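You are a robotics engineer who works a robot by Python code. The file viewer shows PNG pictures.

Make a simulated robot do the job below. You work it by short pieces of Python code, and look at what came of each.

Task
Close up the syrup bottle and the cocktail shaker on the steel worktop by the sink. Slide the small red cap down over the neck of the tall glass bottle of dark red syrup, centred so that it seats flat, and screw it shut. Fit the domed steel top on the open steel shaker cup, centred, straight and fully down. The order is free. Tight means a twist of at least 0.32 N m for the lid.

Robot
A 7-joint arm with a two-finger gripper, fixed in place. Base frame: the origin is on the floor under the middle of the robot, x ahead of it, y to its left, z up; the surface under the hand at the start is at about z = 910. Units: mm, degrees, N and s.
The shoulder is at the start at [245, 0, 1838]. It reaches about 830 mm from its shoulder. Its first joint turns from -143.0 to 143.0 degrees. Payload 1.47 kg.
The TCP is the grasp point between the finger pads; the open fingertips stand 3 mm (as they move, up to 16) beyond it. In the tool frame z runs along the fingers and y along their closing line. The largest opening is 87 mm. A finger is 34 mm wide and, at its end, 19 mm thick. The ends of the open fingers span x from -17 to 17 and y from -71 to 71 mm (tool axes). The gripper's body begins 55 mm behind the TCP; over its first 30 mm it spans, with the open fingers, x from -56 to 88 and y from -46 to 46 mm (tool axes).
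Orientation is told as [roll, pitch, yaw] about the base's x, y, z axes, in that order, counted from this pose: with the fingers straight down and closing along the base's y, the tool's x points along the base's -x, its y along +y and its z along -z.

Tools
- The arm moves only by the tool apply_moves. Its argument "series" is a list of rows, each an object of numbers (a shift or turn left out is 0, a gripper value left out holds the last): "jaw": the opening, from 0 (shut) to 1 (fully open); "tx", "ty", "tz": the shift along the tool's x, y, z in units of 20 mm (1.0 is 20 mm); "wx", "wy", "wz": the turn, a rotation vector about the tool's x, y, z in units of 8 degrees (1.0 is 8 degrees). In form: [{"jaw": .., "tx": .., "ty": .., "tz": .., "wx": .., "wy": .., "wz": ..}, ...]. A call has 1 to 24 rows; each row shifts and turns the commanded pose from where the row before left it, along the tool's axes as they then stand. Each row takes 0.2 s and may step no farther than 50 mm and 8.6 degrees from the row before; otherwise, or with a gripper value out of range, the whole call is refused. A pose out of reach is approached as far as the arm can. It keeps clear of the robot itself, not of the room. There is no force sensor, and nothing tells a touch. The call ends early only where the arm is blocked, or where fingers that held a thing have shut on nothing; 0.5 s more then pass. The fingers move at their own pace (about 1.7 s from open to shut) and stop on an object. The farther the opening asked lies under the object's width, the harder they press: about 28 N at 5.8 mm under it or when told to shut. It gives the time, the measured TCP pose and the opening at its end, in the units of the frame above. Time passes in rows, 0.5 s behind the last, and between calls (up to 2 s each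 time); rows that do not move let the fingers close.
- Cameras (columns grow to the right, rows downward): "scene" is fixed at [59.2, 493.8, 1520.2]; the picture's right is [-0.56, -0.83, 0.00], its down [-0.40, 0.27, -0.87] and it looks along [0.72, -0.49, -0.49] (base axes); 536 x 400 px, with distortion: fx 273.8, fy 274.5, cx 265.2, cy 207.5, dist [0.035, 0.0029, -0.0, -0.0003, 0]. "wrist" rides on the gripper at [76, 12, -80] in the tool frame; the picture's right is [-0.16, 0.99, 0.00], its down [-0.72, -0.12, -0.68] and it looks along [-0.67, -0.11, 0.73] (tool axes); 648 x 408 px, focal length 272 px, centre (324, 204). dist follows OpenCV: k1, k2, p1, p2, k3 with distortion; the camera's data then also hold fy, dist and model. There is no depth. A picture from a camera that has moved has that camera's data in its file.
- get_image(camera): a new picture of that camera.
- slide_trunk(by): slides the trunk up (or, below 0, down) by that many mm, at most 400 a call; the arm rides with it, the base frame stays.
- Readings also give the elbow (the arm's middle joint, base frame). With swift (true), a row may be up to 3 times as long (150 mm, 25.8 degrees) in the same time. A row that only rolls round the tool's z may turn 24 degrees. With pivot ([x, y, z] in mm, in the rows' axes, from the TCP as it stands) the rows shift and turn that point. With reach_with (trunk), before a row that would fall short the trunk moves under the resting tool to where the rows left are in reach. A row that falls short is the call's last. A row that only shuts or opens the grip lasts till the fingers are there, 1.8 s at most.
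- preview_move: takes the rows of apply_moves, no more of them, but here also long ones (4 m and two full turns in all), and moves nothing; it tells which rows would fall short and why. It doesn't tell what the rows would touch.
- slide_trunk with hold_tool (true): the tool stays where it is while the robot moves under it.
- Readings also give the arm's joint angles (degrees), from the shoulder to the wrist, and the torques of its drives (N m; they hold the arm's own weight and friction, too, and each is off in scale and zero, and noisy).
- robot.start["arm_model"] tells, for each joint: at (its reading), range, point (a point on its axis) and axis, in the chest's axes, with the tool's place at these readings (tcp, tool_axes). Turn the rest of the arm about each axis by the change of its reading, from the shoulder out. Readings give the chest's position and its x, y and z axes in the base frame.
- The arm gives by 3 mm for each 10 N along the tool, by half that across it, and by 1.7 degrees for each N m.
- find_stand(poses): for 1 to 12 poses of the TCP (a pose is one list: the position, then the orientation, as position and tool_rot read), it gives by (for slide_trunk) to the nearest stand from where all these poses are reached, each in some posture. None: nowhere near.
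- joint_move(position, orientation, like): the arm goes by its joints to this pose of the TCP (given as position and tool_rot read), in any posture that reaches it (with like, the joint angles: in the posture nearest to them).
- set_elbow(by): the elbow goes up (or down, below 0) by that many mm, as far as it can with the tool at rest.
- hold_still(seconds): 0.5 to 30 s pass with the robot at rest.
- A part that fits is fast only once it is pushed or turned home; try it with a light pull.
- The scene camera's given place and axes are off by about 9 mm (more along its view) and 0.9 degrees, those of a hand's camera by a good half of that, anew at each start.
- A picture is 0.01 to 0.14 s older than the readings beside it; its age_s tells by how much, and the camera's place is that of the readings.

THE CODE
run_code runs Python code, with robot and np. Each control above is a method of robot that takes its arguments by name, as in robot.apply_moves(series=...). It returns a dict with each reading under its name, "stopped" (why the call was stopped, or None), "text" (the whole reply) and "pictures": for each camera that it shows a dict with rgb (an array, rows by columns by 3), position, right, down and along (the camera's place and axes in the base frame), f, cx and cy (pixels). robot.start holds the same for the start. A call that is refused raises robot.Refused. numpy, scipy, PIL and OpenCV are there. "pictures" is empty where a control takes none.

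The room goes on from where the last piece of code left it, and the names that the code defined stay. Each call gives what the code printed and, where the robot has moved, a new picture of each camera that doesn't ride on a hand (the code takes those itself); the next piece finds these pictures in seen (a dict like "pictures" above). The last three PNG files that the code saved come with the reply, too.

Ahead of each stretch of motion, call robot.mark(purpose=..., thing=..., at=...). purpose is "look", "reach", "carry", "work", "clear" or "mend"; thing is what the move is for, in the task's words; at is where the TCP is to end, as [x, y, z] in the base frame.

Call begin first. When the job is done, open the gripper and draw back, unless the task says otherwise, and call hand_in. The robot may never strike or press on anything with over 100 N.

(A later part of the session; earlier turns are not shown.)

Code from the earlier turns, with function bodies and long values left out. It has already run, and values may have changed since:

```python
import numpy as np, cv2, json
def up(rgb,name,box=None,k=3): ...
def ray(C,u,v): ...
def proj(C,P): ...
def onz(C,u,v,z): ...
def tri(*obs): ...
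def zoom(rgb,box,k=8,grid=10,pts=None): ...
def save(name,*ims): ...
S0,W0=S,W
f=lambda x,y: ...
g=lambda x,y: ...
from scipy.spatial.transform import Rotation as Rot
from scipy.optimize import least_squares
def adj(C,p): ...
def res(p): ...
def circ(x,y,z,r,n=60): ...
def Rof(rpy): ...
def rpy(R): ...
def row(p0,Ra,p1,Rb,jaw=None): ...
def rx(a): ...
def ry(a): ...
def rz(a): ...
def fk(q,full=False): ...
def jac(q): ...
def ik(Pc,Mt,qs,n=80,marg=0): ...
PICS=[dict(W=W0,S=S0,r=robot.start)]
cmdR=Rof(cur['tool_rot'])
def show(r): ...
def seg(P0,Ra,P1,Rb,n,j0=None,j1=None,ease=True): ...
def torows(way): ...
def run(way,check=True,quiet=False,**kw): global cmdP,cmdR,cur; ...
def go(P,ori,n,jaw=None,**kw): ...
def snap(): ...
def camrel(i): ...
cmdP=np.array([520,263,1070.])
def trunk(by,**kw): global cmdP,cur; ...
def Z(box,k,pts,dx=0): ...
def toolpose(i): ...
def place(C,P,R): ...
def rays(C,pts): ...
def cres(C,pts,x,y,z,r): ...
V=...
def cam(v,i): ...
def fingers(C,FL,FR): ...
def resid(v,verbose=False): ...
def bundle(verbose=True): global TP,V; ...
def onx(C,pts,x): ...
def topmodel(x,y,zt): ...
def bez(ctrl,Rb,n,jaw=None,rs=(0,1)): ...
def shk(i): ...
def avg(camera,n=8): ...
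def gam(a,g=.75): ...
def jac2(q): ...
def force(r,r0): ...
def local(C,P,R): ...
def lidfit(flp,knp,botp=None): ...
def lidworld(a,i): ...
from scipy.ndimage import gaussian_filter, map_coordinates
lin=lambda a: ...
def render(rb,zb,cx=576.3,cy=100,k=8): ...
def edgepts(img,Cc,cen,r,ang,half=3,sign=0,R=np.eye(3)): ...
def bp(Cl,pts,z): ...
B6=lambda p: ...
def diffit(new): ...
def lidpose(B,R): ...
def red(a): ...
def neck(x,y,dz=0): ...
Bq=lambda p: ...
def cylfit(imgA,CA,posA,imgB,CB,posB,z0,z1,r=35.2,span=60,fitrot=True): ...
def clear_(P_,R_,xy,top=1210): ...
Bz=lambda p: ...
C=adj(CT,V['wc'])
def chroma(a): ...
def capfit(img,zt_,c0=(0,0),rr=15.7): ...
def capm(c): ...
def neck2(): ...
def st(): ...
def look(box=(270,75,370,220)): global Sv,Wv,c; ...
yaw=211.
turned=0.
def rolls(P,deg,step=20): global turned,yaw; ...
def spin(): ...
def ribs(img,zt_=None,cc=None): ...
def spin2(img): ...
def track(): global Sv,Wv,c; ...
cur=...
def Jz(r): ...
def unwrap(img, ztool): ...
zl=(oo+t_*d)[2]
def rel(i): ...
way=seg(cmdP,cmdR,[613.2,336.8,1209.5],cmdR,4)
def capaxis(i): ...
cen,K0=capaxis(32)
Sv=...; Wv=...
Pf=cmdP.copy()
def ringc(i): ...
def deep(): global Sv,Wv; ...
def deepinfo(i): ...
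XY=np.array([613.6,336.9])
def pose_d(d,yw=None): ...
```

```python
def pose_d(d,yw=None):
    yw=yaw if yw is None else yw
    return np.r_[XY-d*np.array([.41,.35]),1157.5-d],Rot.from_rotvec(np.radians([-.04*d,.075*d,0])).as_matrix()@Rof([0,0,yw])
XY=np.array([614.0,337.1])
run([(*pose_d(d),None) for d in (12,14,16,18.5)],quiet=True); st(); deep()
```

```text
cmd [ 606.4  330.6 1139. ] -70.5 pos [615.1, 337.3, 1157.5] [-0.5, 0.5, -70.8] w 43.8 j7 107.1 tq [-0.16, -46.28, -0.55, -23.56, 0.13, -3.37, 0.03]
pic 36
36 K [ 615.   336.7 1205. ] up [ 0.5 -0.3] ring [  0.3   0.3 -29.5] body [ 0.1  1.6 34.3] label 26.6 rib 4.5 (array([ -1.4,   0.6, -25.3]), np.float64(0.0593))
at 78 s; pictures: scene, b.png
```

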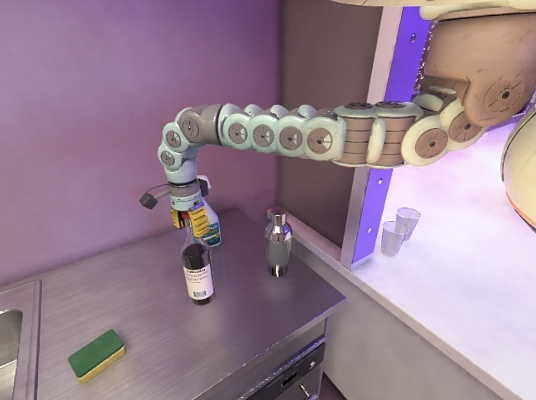

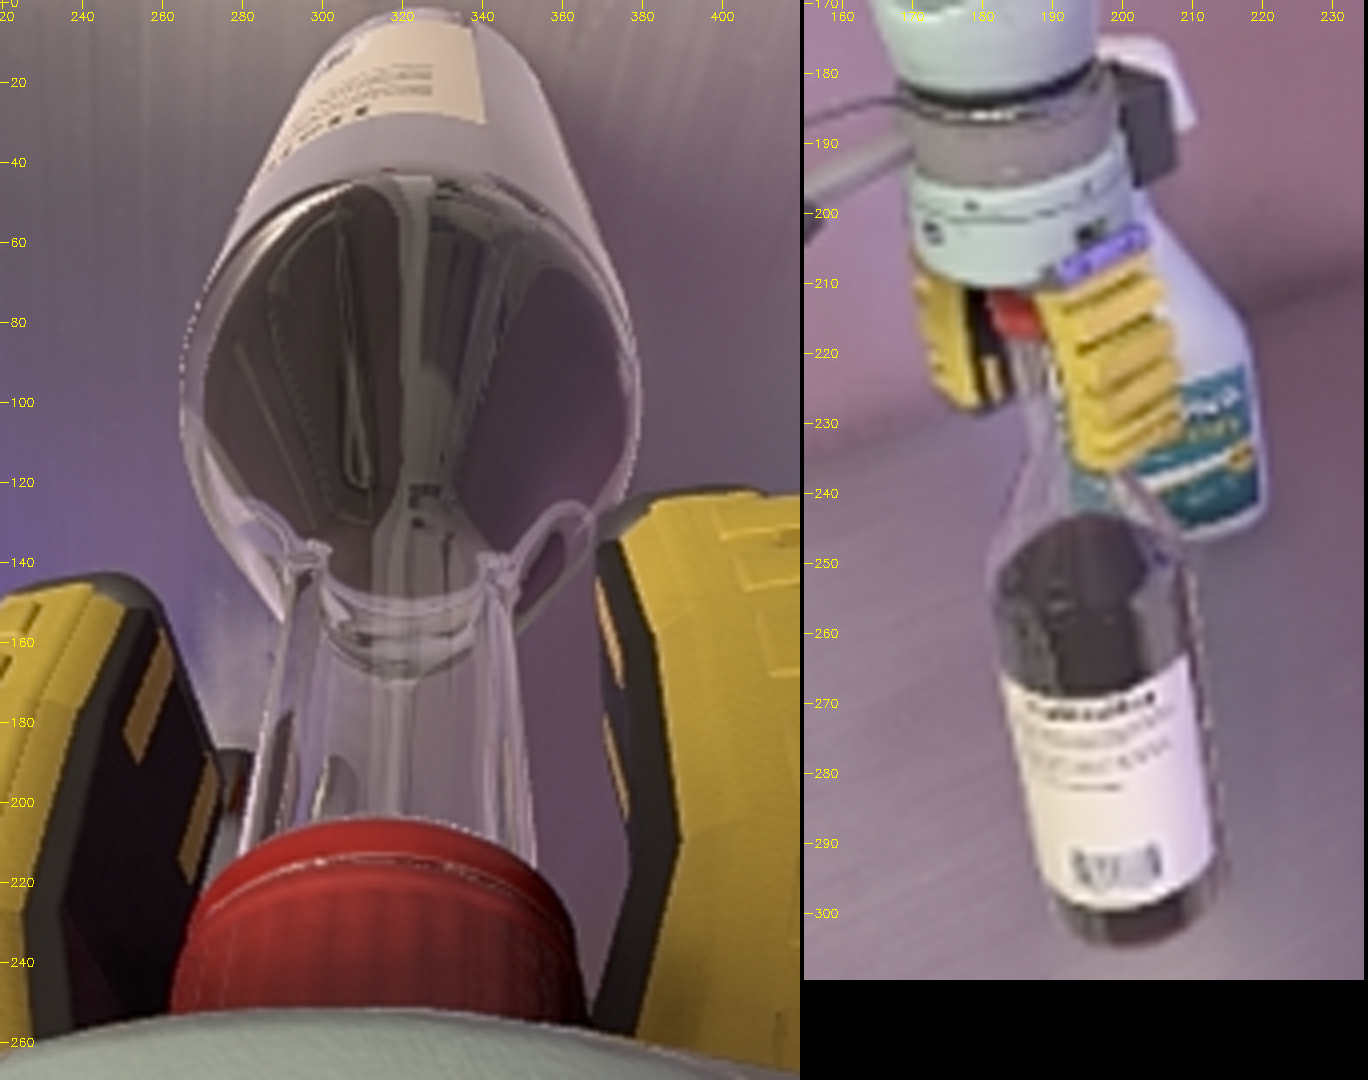

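```python
Kt=np.array([0,0,-50.]); Kc=cmdP+cmdR@Kt
Rn=Rot.from_rotvec(np.radians([-.3,-.55,0])).as_matrix()@cmdR
run([(Kc-Rn@Kt,Rn,None)],quiet=True); st()
def twist(deg,n=2):
    global yaw,turned
    yaw-=deg; turned+=deg
    return [(cmdP,cmdR@Rot.from_rotvec([0,0,np.radians(deg*(i+1)/n)]).as_matrix(),None) for i in range(n)]
run(twist(3),quiet=True); st(); deep()
```

```text
cmd [ 606.9  330.4 1139. ] -70.5 pos [615.5, 336.8, 1157.4] [0.1, -0.1, -70.7] w 43.8 j7 106.8 tq [0.7, -45.14, 0.35, -23.98, -0.04, -3.5, 0.11]
cmd [ 606.9  330.4 1139. ] -73.5 pos [613.7, 336.8, 1156.7] [0.0, -0.3, -73.1] w 43.8 j7 109.3 tq [0.31, -45.33, -0.14, -23.95, 0.18, -3.59, 0.3]
pic 37
37 K [ 613.7  336.4 1205.3] up [-0.2  0.3] ring [  0.    0.1 -29.2] body [ 1.6  0.3 34.3] label 26.0 rib 3.91 (array([ -1.5,   0. , -26.2]), np.float64(0.0617))
at 79 s; pictures: scene, b.png
```

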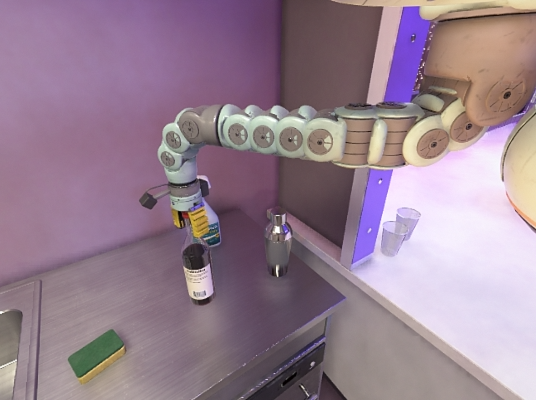

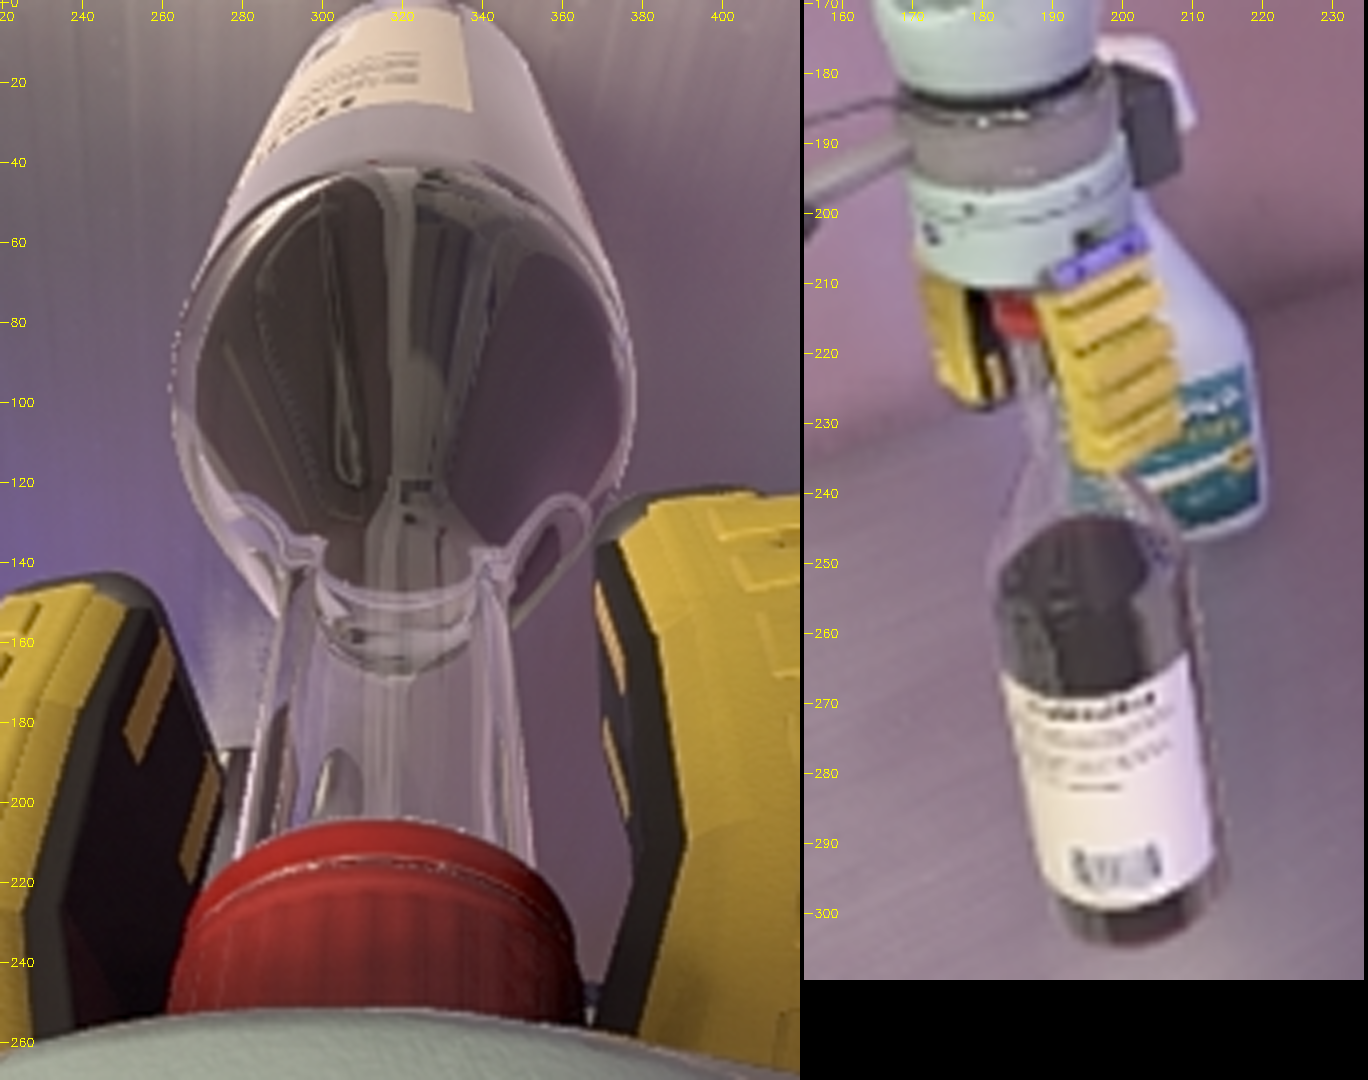

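```python
run(twist(3),quiet=True); st(); deep()
P_,M_,J_=jac(cur['joint angles']); J_[:3]/=1000; print(J_.round(2))
```

```text
cmd [ 606.9  330.4 1139. ] -76.5 pos [613.7, 337.0, 1156.9] [-0.2, -0.4, -75.9] w 44.1 j7 112.4 tq [-0.81, -44.2, -1.15, -22.42, 0.59, -1.85, 0.39]
pic 38
38 K [ 614.4  336.9 1204.8] up [0.  0.4] ring [  0.4   0.2 -29.7] body [ 2.   0.8 34.2] label 25.4 rib 3.47 (array([ -0.8,  -0.2, -11.1]), np.float64(0.0695))
[[ 0.33  0.43  0.46  0.78 -0.15  0.52  0.  ]
 [-0.37  0.72 -0.59  0.59  0.2   0.39 -0.  ]
 [ 0.    1.34  0.01  0.91 -0.    0.08  0.  ]
 [ 0.    2.58 -0.03  2.38  0.8   1.78 -0.01]
 [ 0.   -1.53 -0.05 -3.21  0.59 -2.41 -0.01]
 [-1.    0.   -2.    0.04  0.01  0.01 -1.  ]]
at 79 s; pictures: scene, b.png
```

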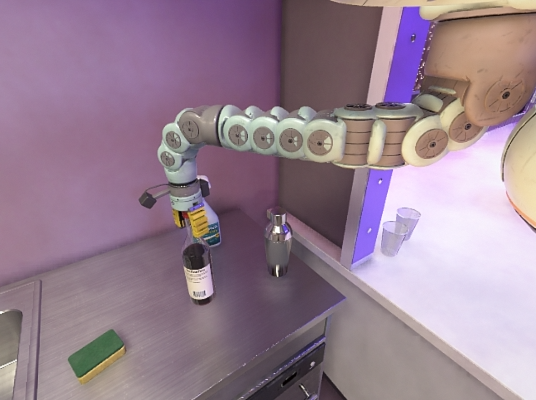

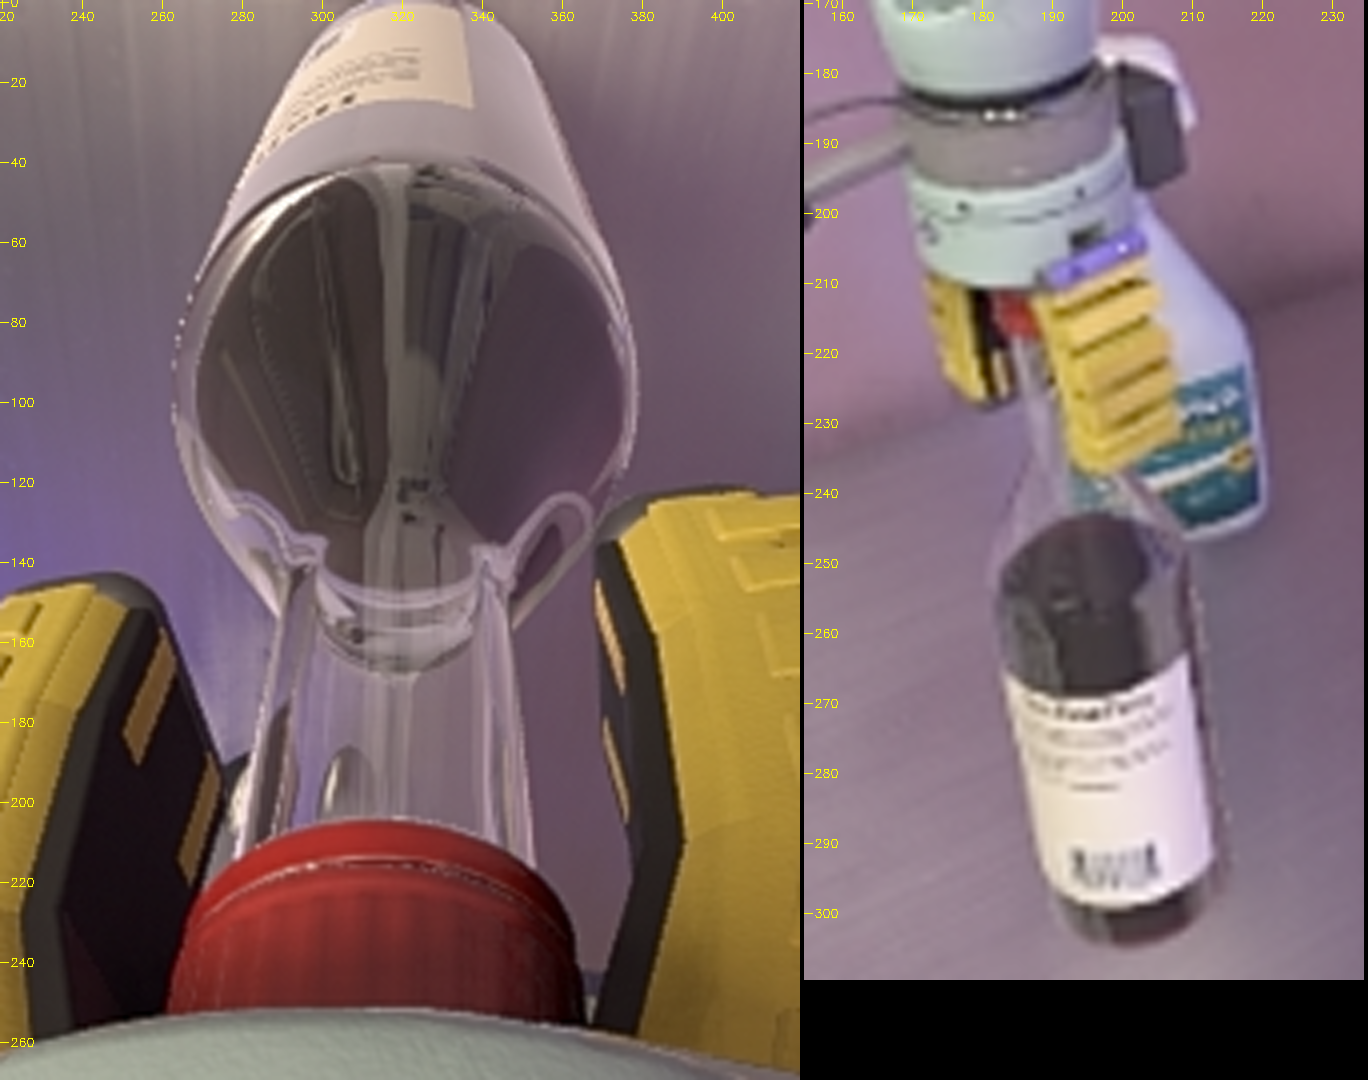

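```python
run([(cmdP+[.2,-.6,0],cmdR,None)],quiet=True); st()
run(twist(4,3),quiet=True); st(); deep()
```

```text
cmd [ 607.1  329.8 1139. ] -76.5 pos [613.7, 337.0, 1156.8] [-0.1, -0.3, -76.0] w 44.1 j7 112.3 tq [-0.55, -44.74, -0.39, -22.41, 0.4, -1.7, 0.28]
cmd [ 607.1  329.8 1139. ] -80.5 pos [613.5, 336.7, 1156.7] [0.1, -0.3, -79.8] w 44.1 j7 115.9 tq [0.16, -44.51, -0.44, -22.03, 0.22, -1.82, 0.41]
pic 39
39 K [ 613.4  335.3 1204.8] up [-0.1  0.2] ring [  0.2   0.1 -29.7] body [ 1.7  0.2 34.2] label 24.4 rib 3.02 (array([ -1.4,  -0.6, -13.9]), np.float64(0.0715))
at 81 s; pictures: scene, b.png
```

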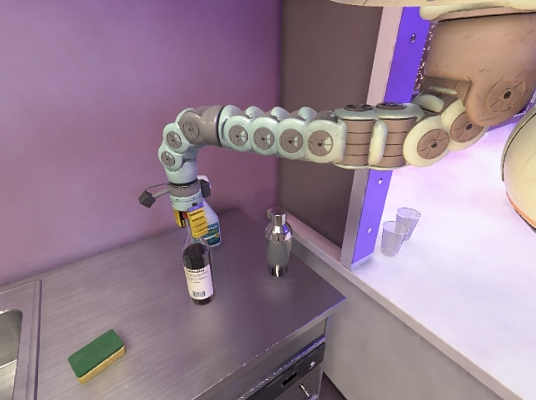

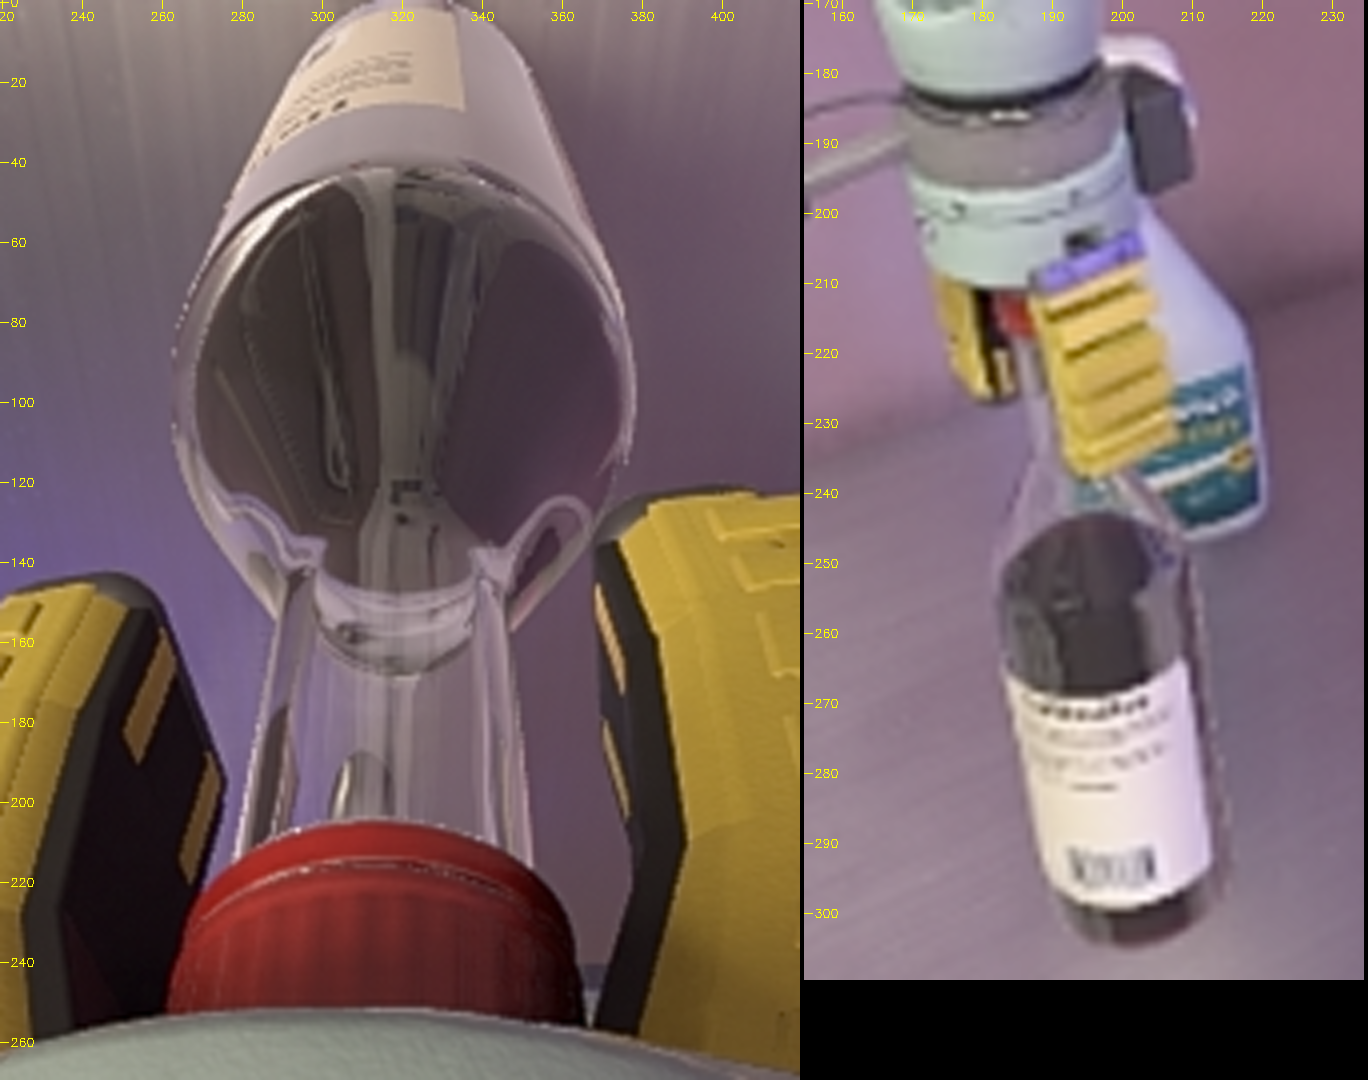

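```python
run(twist(9,3),quiet=True); st(); deep()
```

```text
cmd [ 607.1  329.8 1139. ] -89.5 pos [614.1, 336.2, 1156.2] [0.2, 0.0, -88.8] w 44.1 j7 124.6 tq [1.09, -45.33, 0.33, -23.63, -0.07, -3.55, 0.36]
pic 40
40 K [ 613.4  336.2 1204.8] up [-0.2 -0. ] ring [  0.1   0.1 -29.7] body [ 1.1 -0.  34.2] label 22.8 rib 2.62 (array([ -2.2,   0.8, -20.4]), np.float64(0.0911))
at 82 s; pictures: scene, b.png
```

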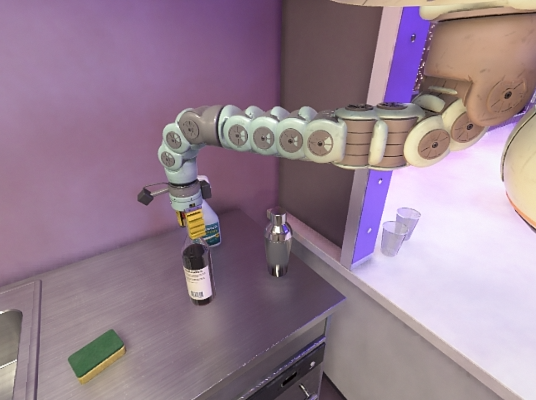

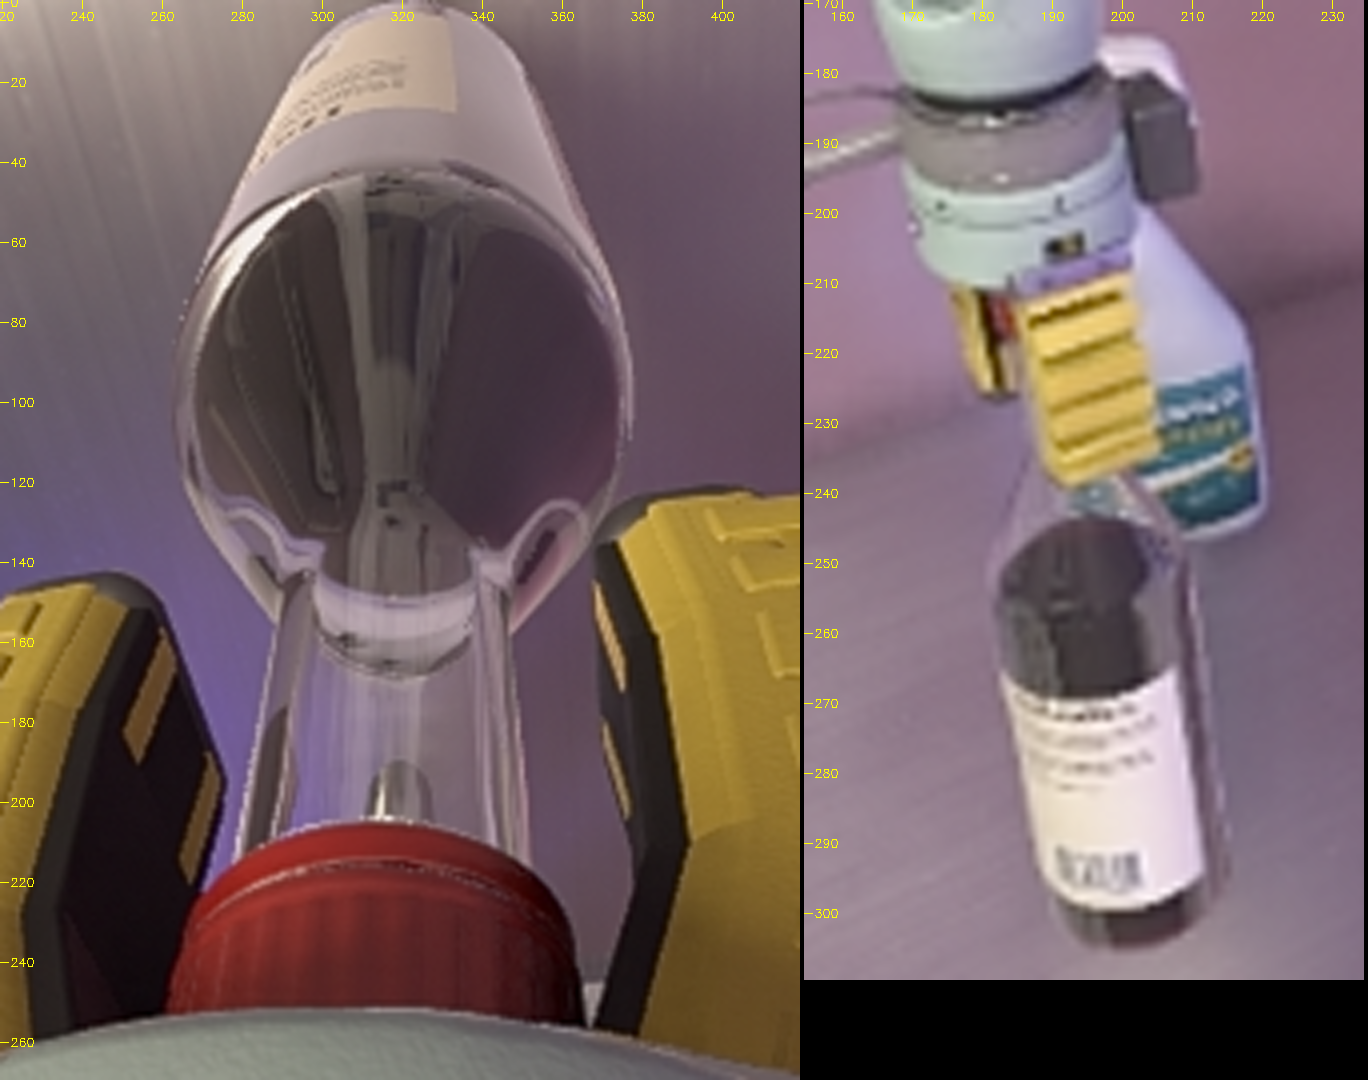

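```python
cmdP_old=cmdP.copy(); P1=cmdP+[.3,.2,0]
way=[(P1,R_,None) for _,R_,_ in twist(7,2)]
run([(P1,cmdR,None)]+way,quiet=True); st(); deep()
```

```text
cmd [ 607.4  330.  1139. ] -96.5 pos [614.2, 334.8, 1157.4] [0.2, -0.3, -95.8] w 44.1 j7 132.0 tq [-0.18, -44.39, 0.05, -23.13, 0.25, -2.32, 0.44]
pic 41
41 K [ 614.7  335.8 1204.9] up [-0.2  0.3] ring [  0.1   0.1 -29.6] body [ 1.7  0.3 34.1] label 10.8 rib 2.24 (array([ -1.2,  -1. , -26.5]), np.float64(0.1084))
at 83 s; pictures: scene, b.png
```

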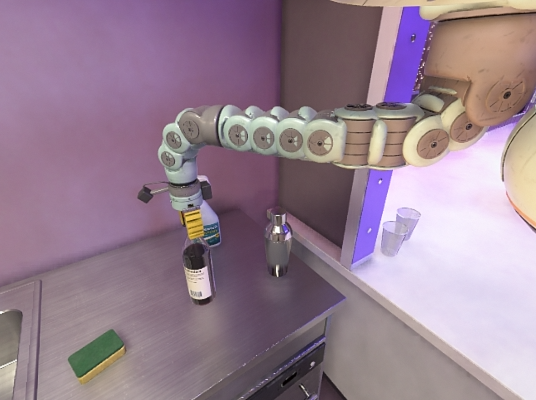

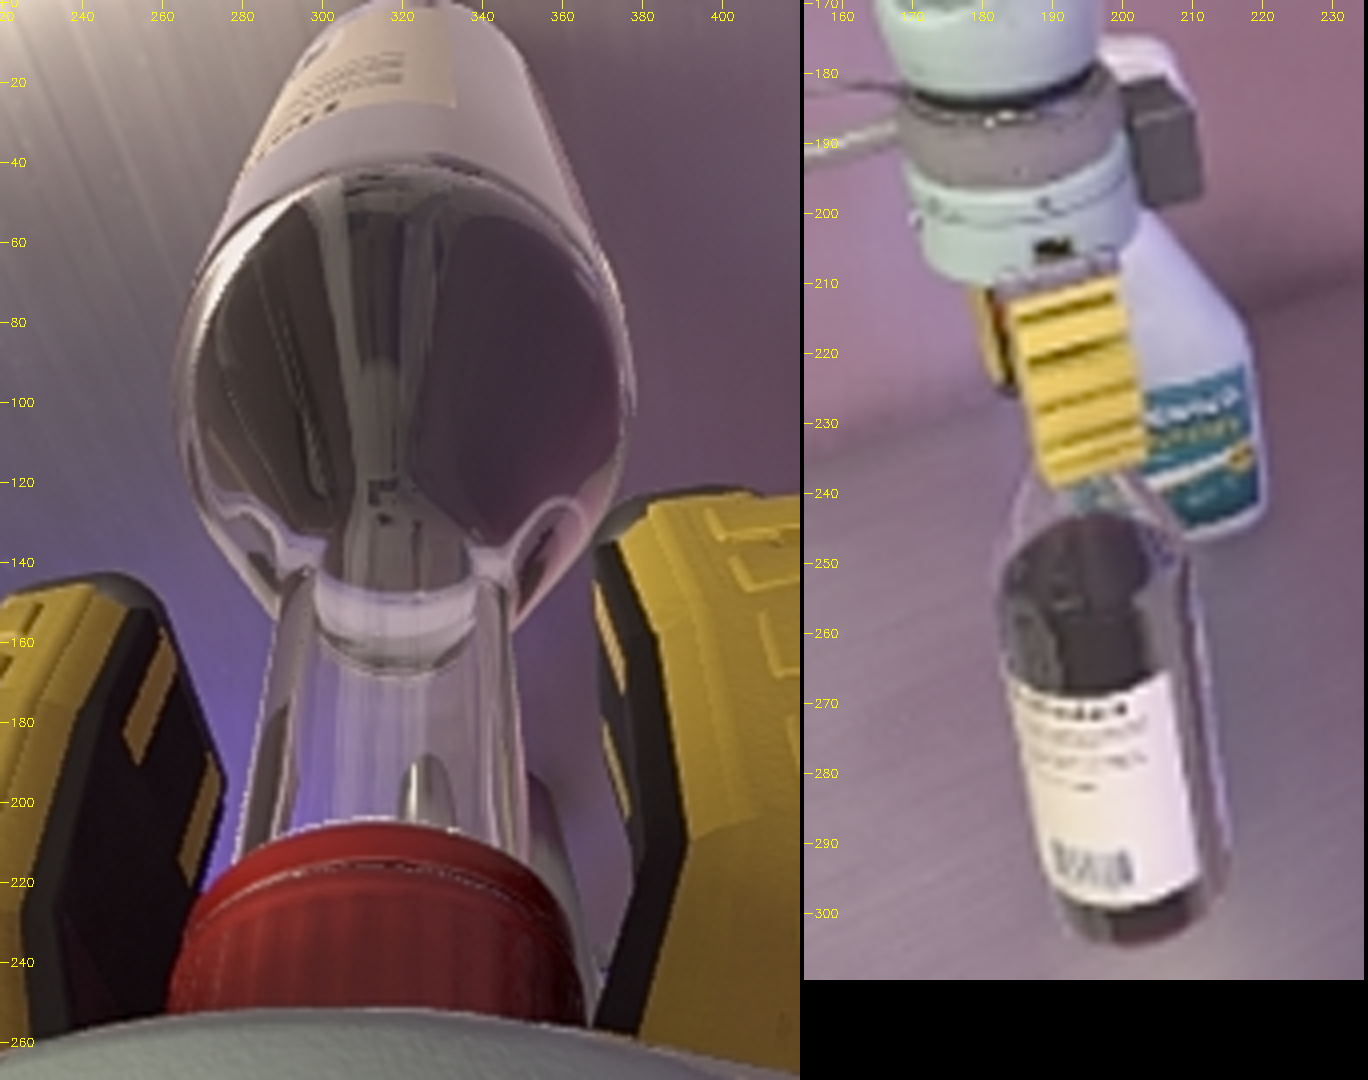

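```python
Rv=Rof([0,0,yaw+.7]); Pn=np.array([613.6,335.6,1158.])
robot.mark(purpose='clear',thing='small red cap',at=[614,336,1174])
run(seg(cmdP,cmdR,Pn,Rv,5,ease=False)+seg(Pn,Rv,Pn+[0,0,16],Rv,2),quiet=True); st(); deep()
i=len(PICS)-1; cen=ringc(i); print(cen)
```

```text
{'stopped': 'stopped in row 7: the held thing left the tool; the commanded pose is now the measured one', 'clock': 84.3, 'position': [613.3, 336.4, 1173.6], 'tool_rot': [0.2, 0.2, -95.9], 'width': 42.3, 'joint angles': [-61.6, 30.1, 13.1, 1.0, 0.0, -31.4, 131.4], 'joint torques': [0.69, 19.12, 0.41, 2.3, -0.06, -0.04, 0.09]} trunk -282.9
cmd [ 613.6  335.6 1174. ] -95.8 pos [613.3, 336.4, 1173.6] [0.2, 0.2, -95.9] w 42.3 j7 131.4 tq [0.69, 19.12, 0.41, 2.3, -0.06, -0.04, 0.09]
pic 42
42 K [ 613.2  337.  1221.7] up [-0.2 -0.2] ring [ -0.2   0.8 -12.8] body [ 0.1  0.6 34. ] label 6.2 rib 2.48 (array([ -1.2,  -1. , -26.8]), np.float64(0.1036))
[ -0.15382071   0.81659883 -12.82930949]
at 84 s; pictures: scene, b.png
```

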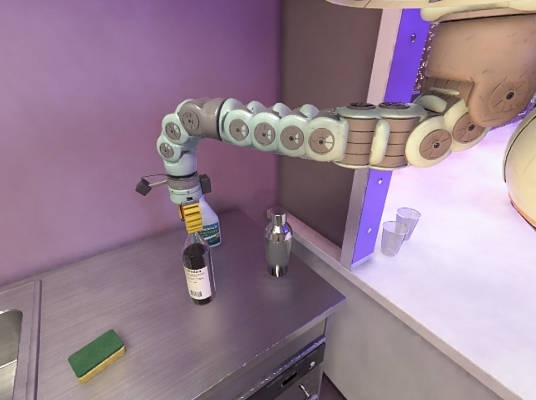

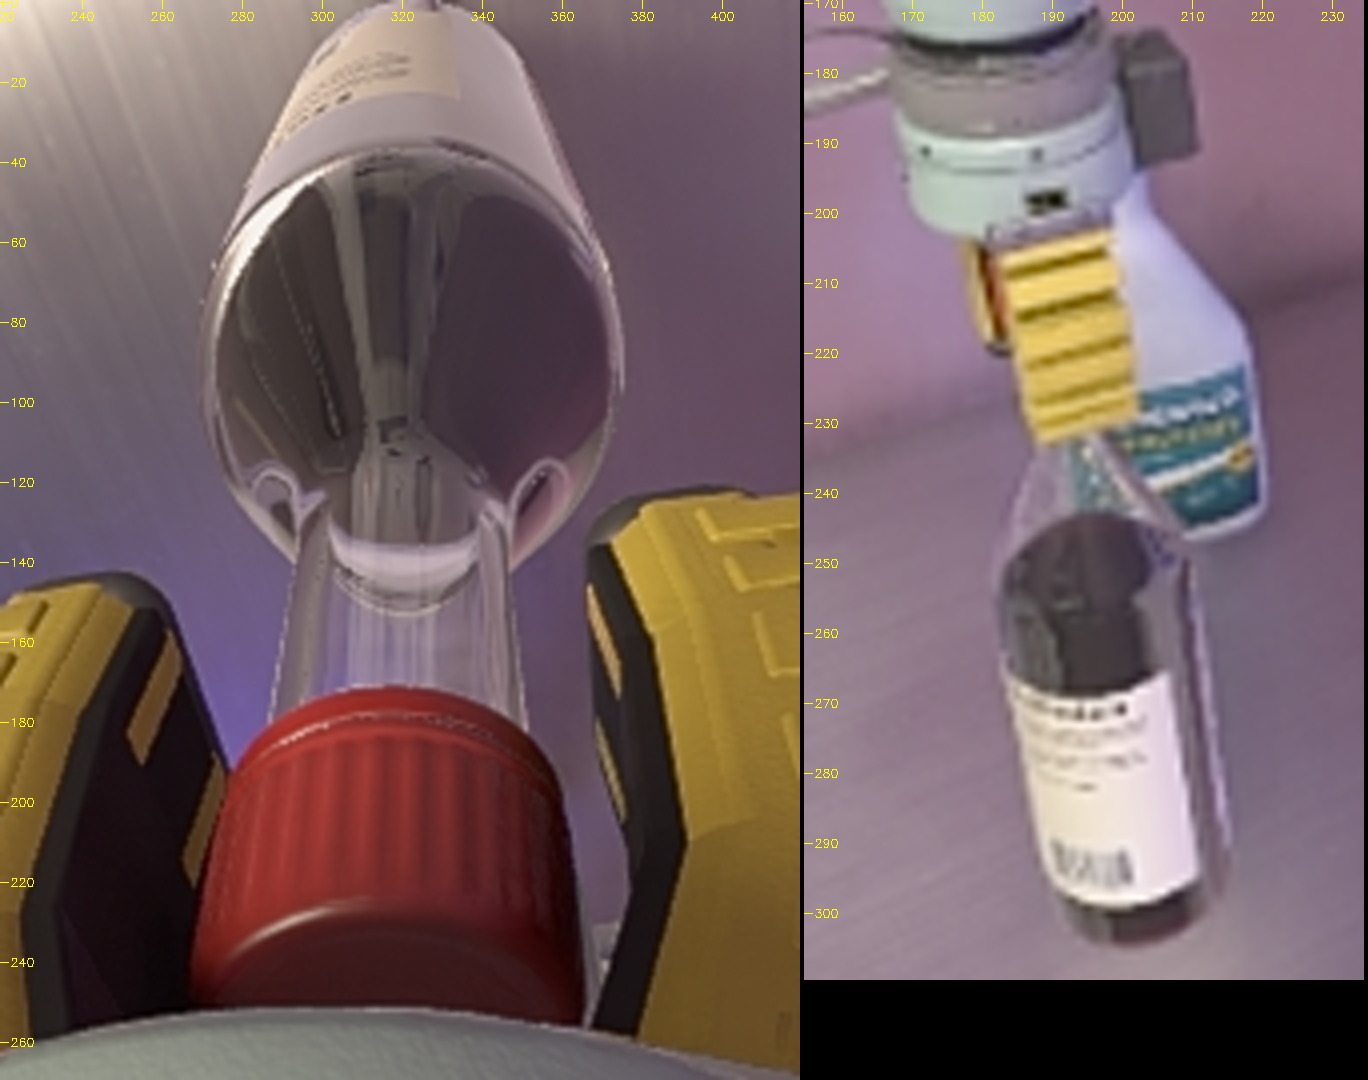

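```python
cmdP,cmdR=TP[-1][0].copy(),TP[-1][1].copy(); yaw=-95.9
P1=cmdP+cmdR@[0,.5,0]
robot.mark(purpose='work',thing='syrup bottle',at=P1.round().tolist())
Rv=Rof([0,0,yaw])
run([(P1,Rv,.4),(P1,Rv,.17)]+rolls(P1,-42,9),quiet=True); st(); deep()
```

```text
cmd [ 613.9  337.1 1173.7] -53.9 pos [614.1, 336.7, 1175.4] [-0.1, 0.1, -54.2] w 19.4 j7 89.9 tq [1.08, 14.33, 0.12, 1.05, -0.03, 0.17, 0.02]
pic 43
43 K [ 614.5  336.5 1224. ] up [ 0.1 -0.1] ring [ -0.1  -0.1 -10.5] body [ 0.9  0.2 34.3] label 24.4 rib 5.1 (array([-1.2,  0.2, -7. ]), np.float64(0.0124))
at 87 s; pictures: scene, b.png
```

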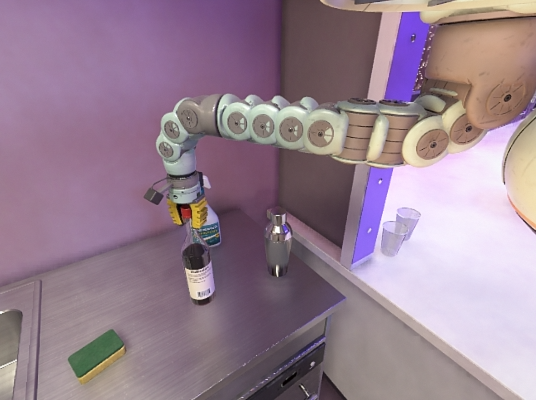

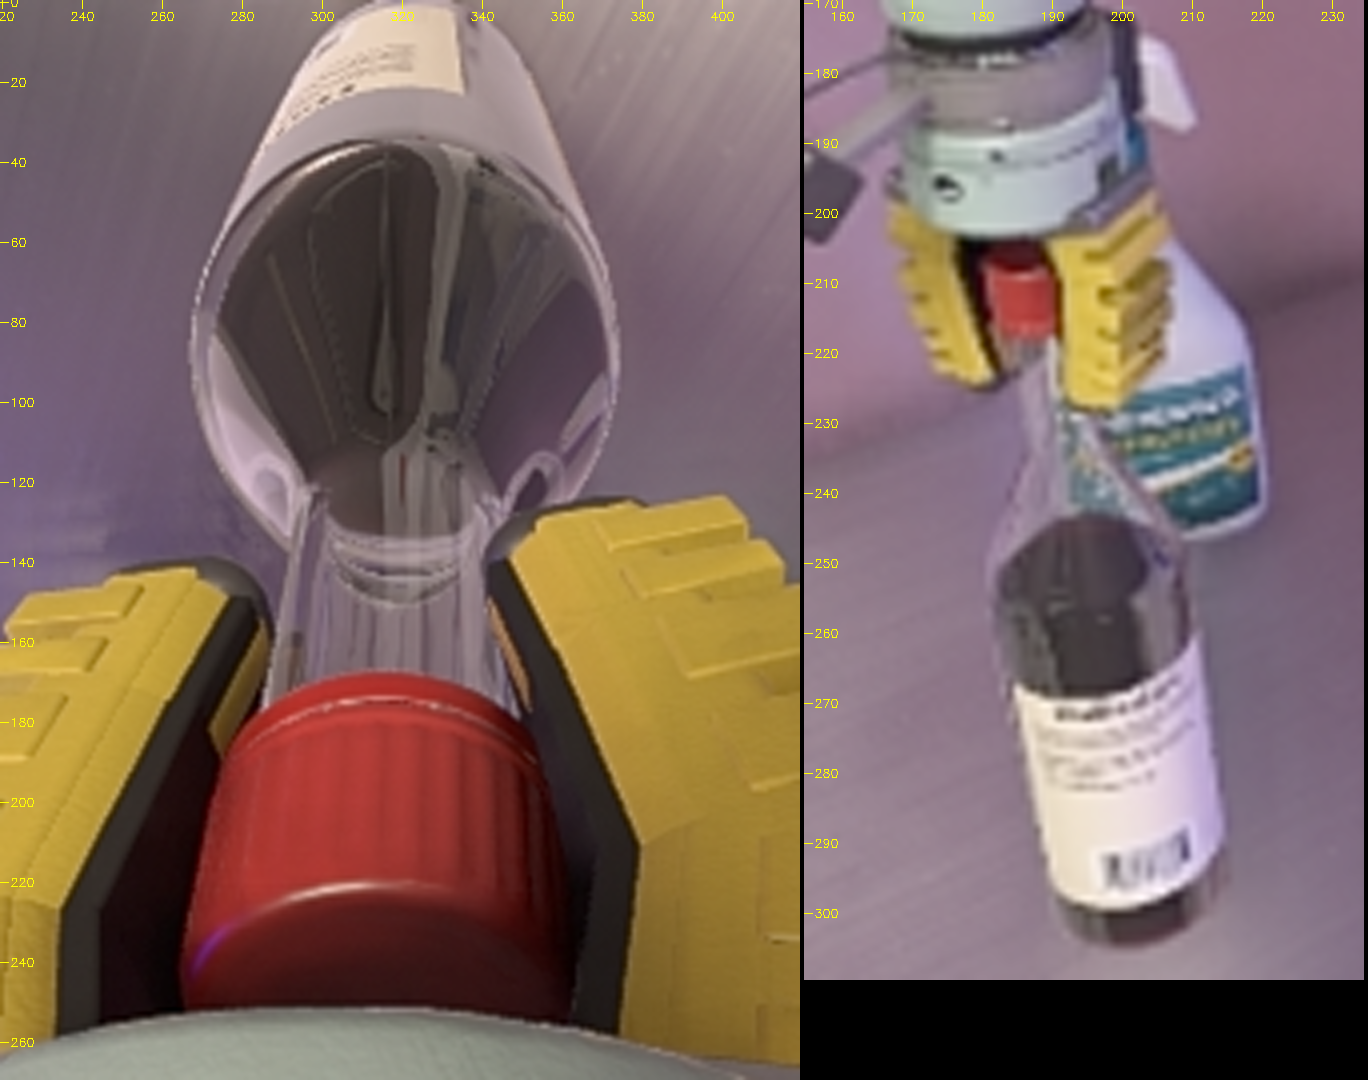

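```python
robot.mark(purpose='clear',thing='syrup bottle',at=[614,337,1334])
run([(cmdP,cmdR,.75)],quiet=True); st()
trunk(160)
Wv=avg('wrist',4);Sv=avg('scene',4)
save('a.png',zoom(S0['rgb'],(60,165,310,390),3,50),zoom(gam(Sv,1),(60,165,310,390),3,50))
save('b.png',zoom(gam(Sv),(165,190,305,310),9)); up(gam(Wv,1),'c.png',None,2)
```

```text
cmd [ 613.9  337.1 1173.7] -53.9 pos [613.2, 334.9, 1173.8] [-0.1, 0.1, -54.2] w 67.0 j7 89.8 tq [0.21, 18.86, 0.0, 2.32, 0.04, -0.05, 0.05]
{'stopped': None, 'clock': 90.3, 'position': [614.6, 336.6, 1334.3], 'tool_rot': [-0.1, 0.1, -54.2], 'width': 67.0, 'joint angles': [-60.0, 31.2, 12.1, -0.6, -1.4, -30.3, 89.9], 'joint torques': [0.07, 18.94, 0.01, 2.19, -0.02, -0.12, 0.03]} trunk -126.3
at 90 s; pictures: scene, a.png, b.png, c.png
```

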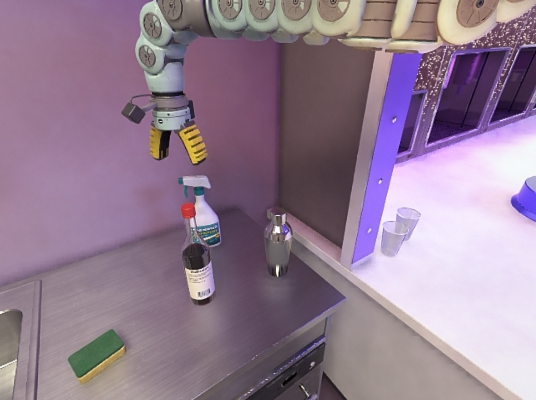

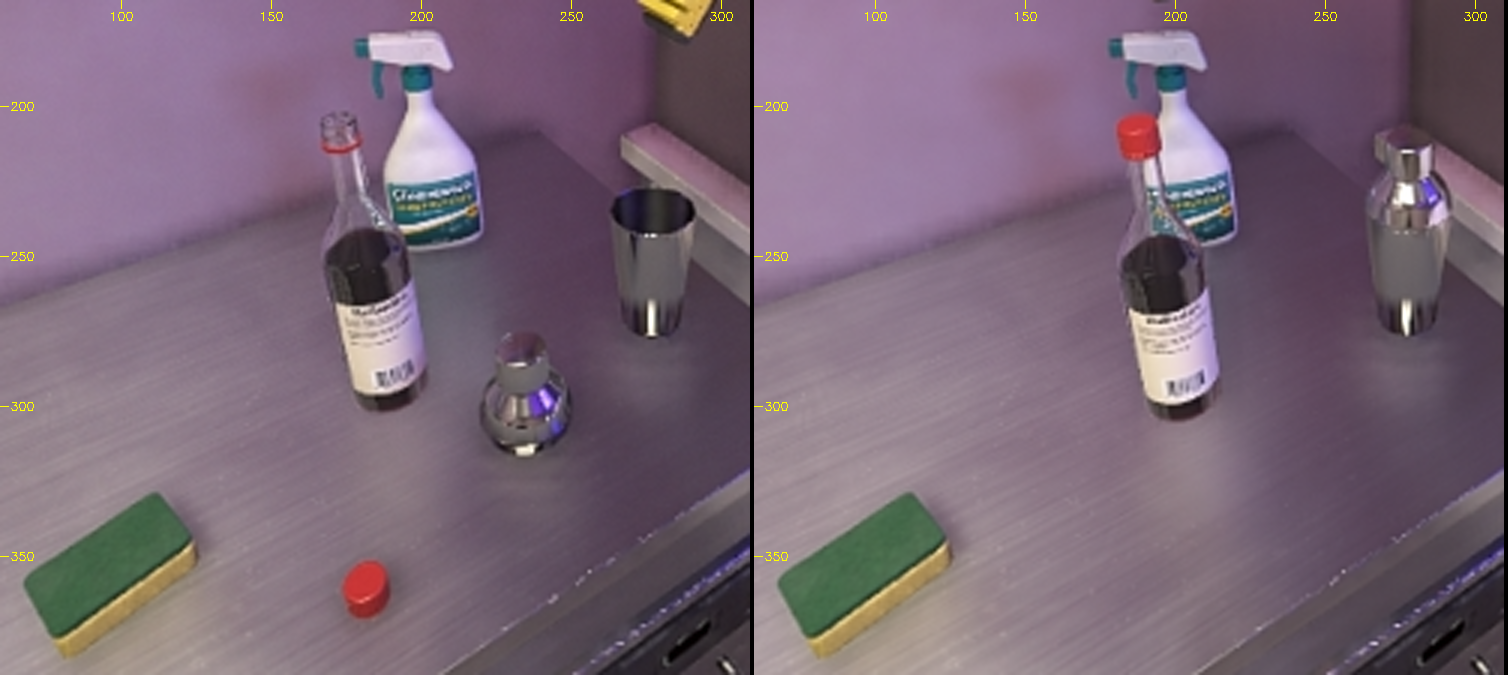

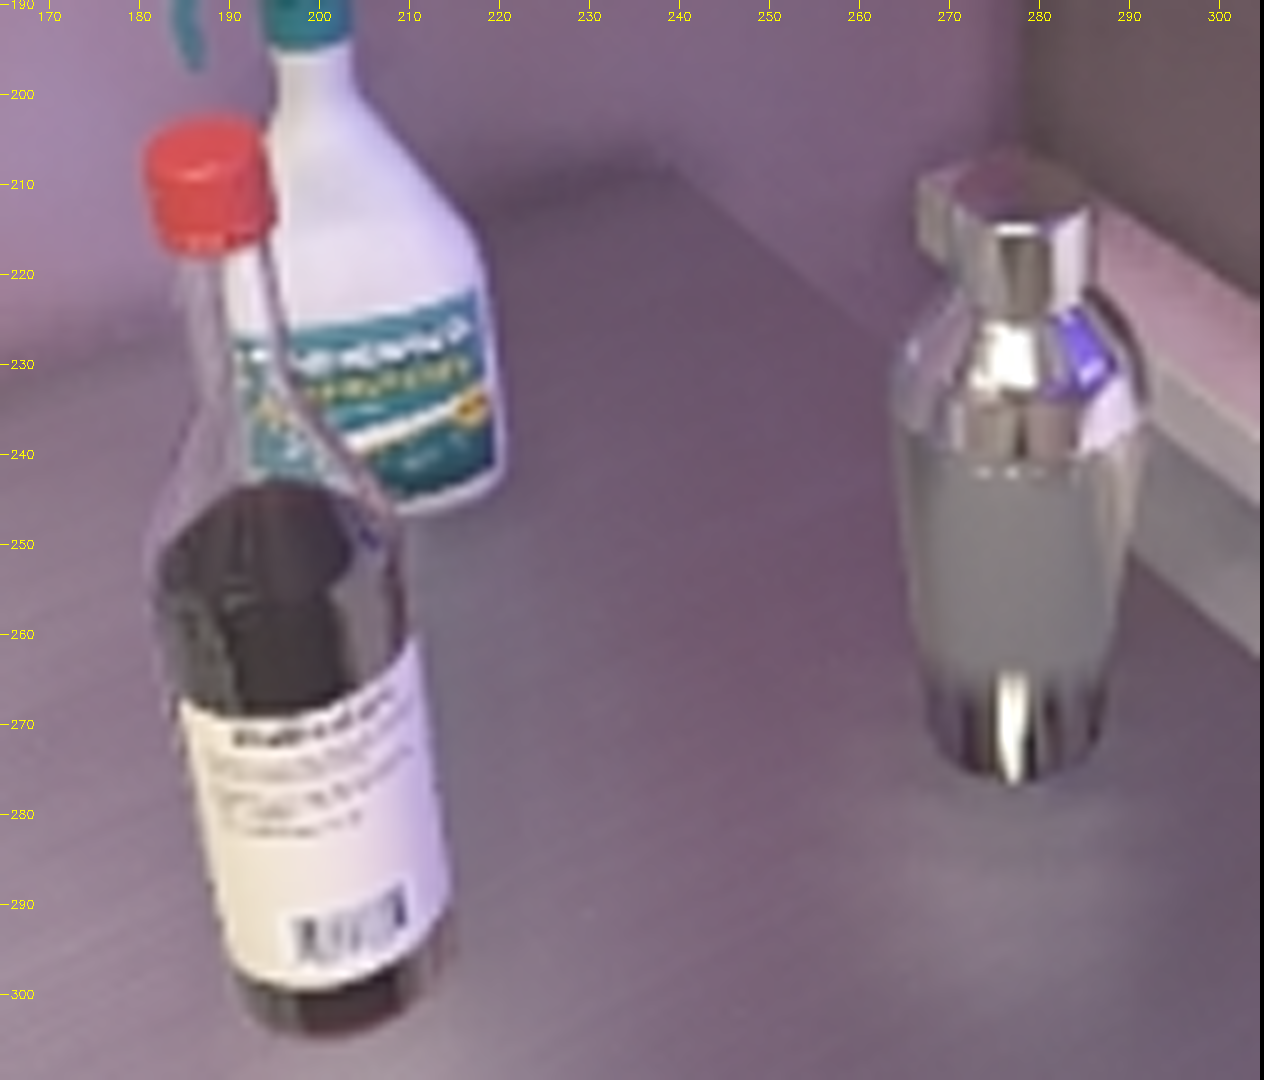

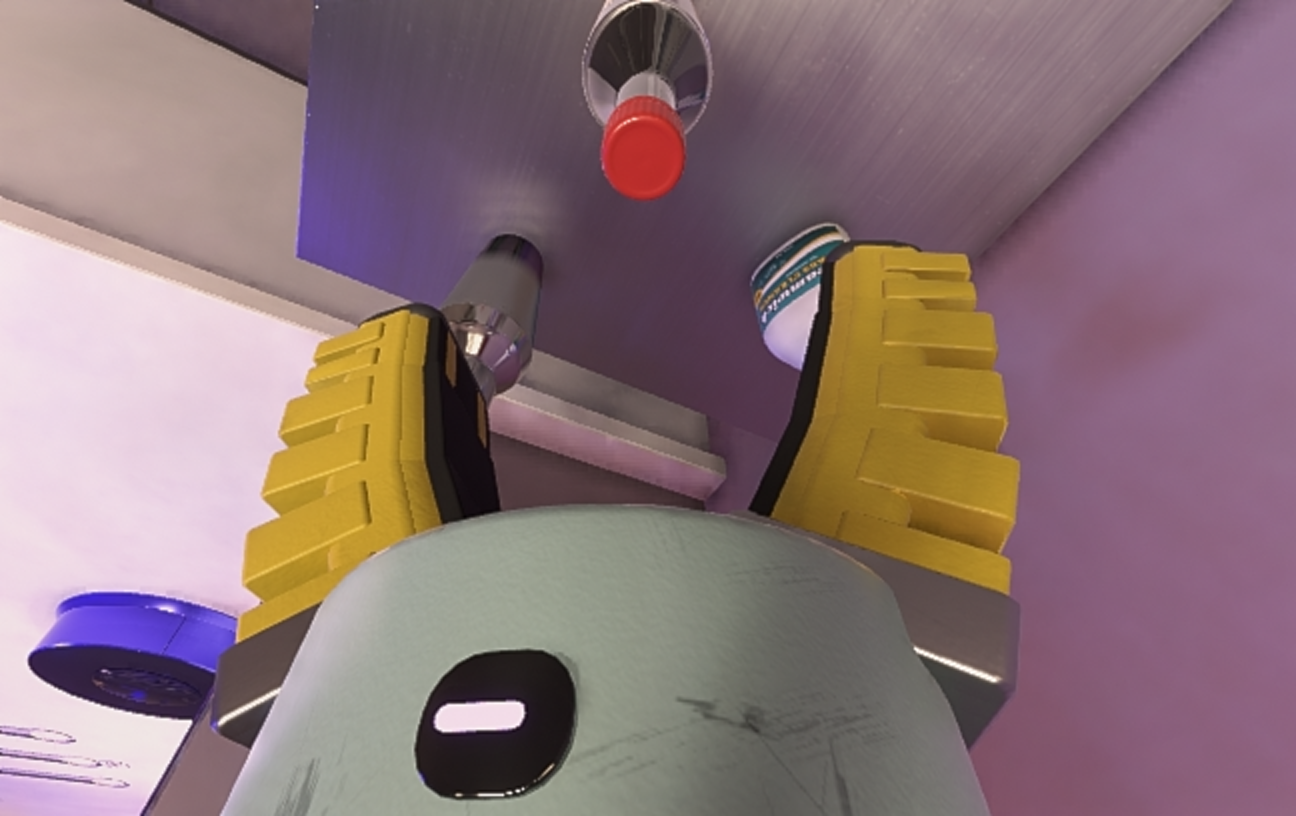

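Request:
hand_in()

```text
Handed in.
```

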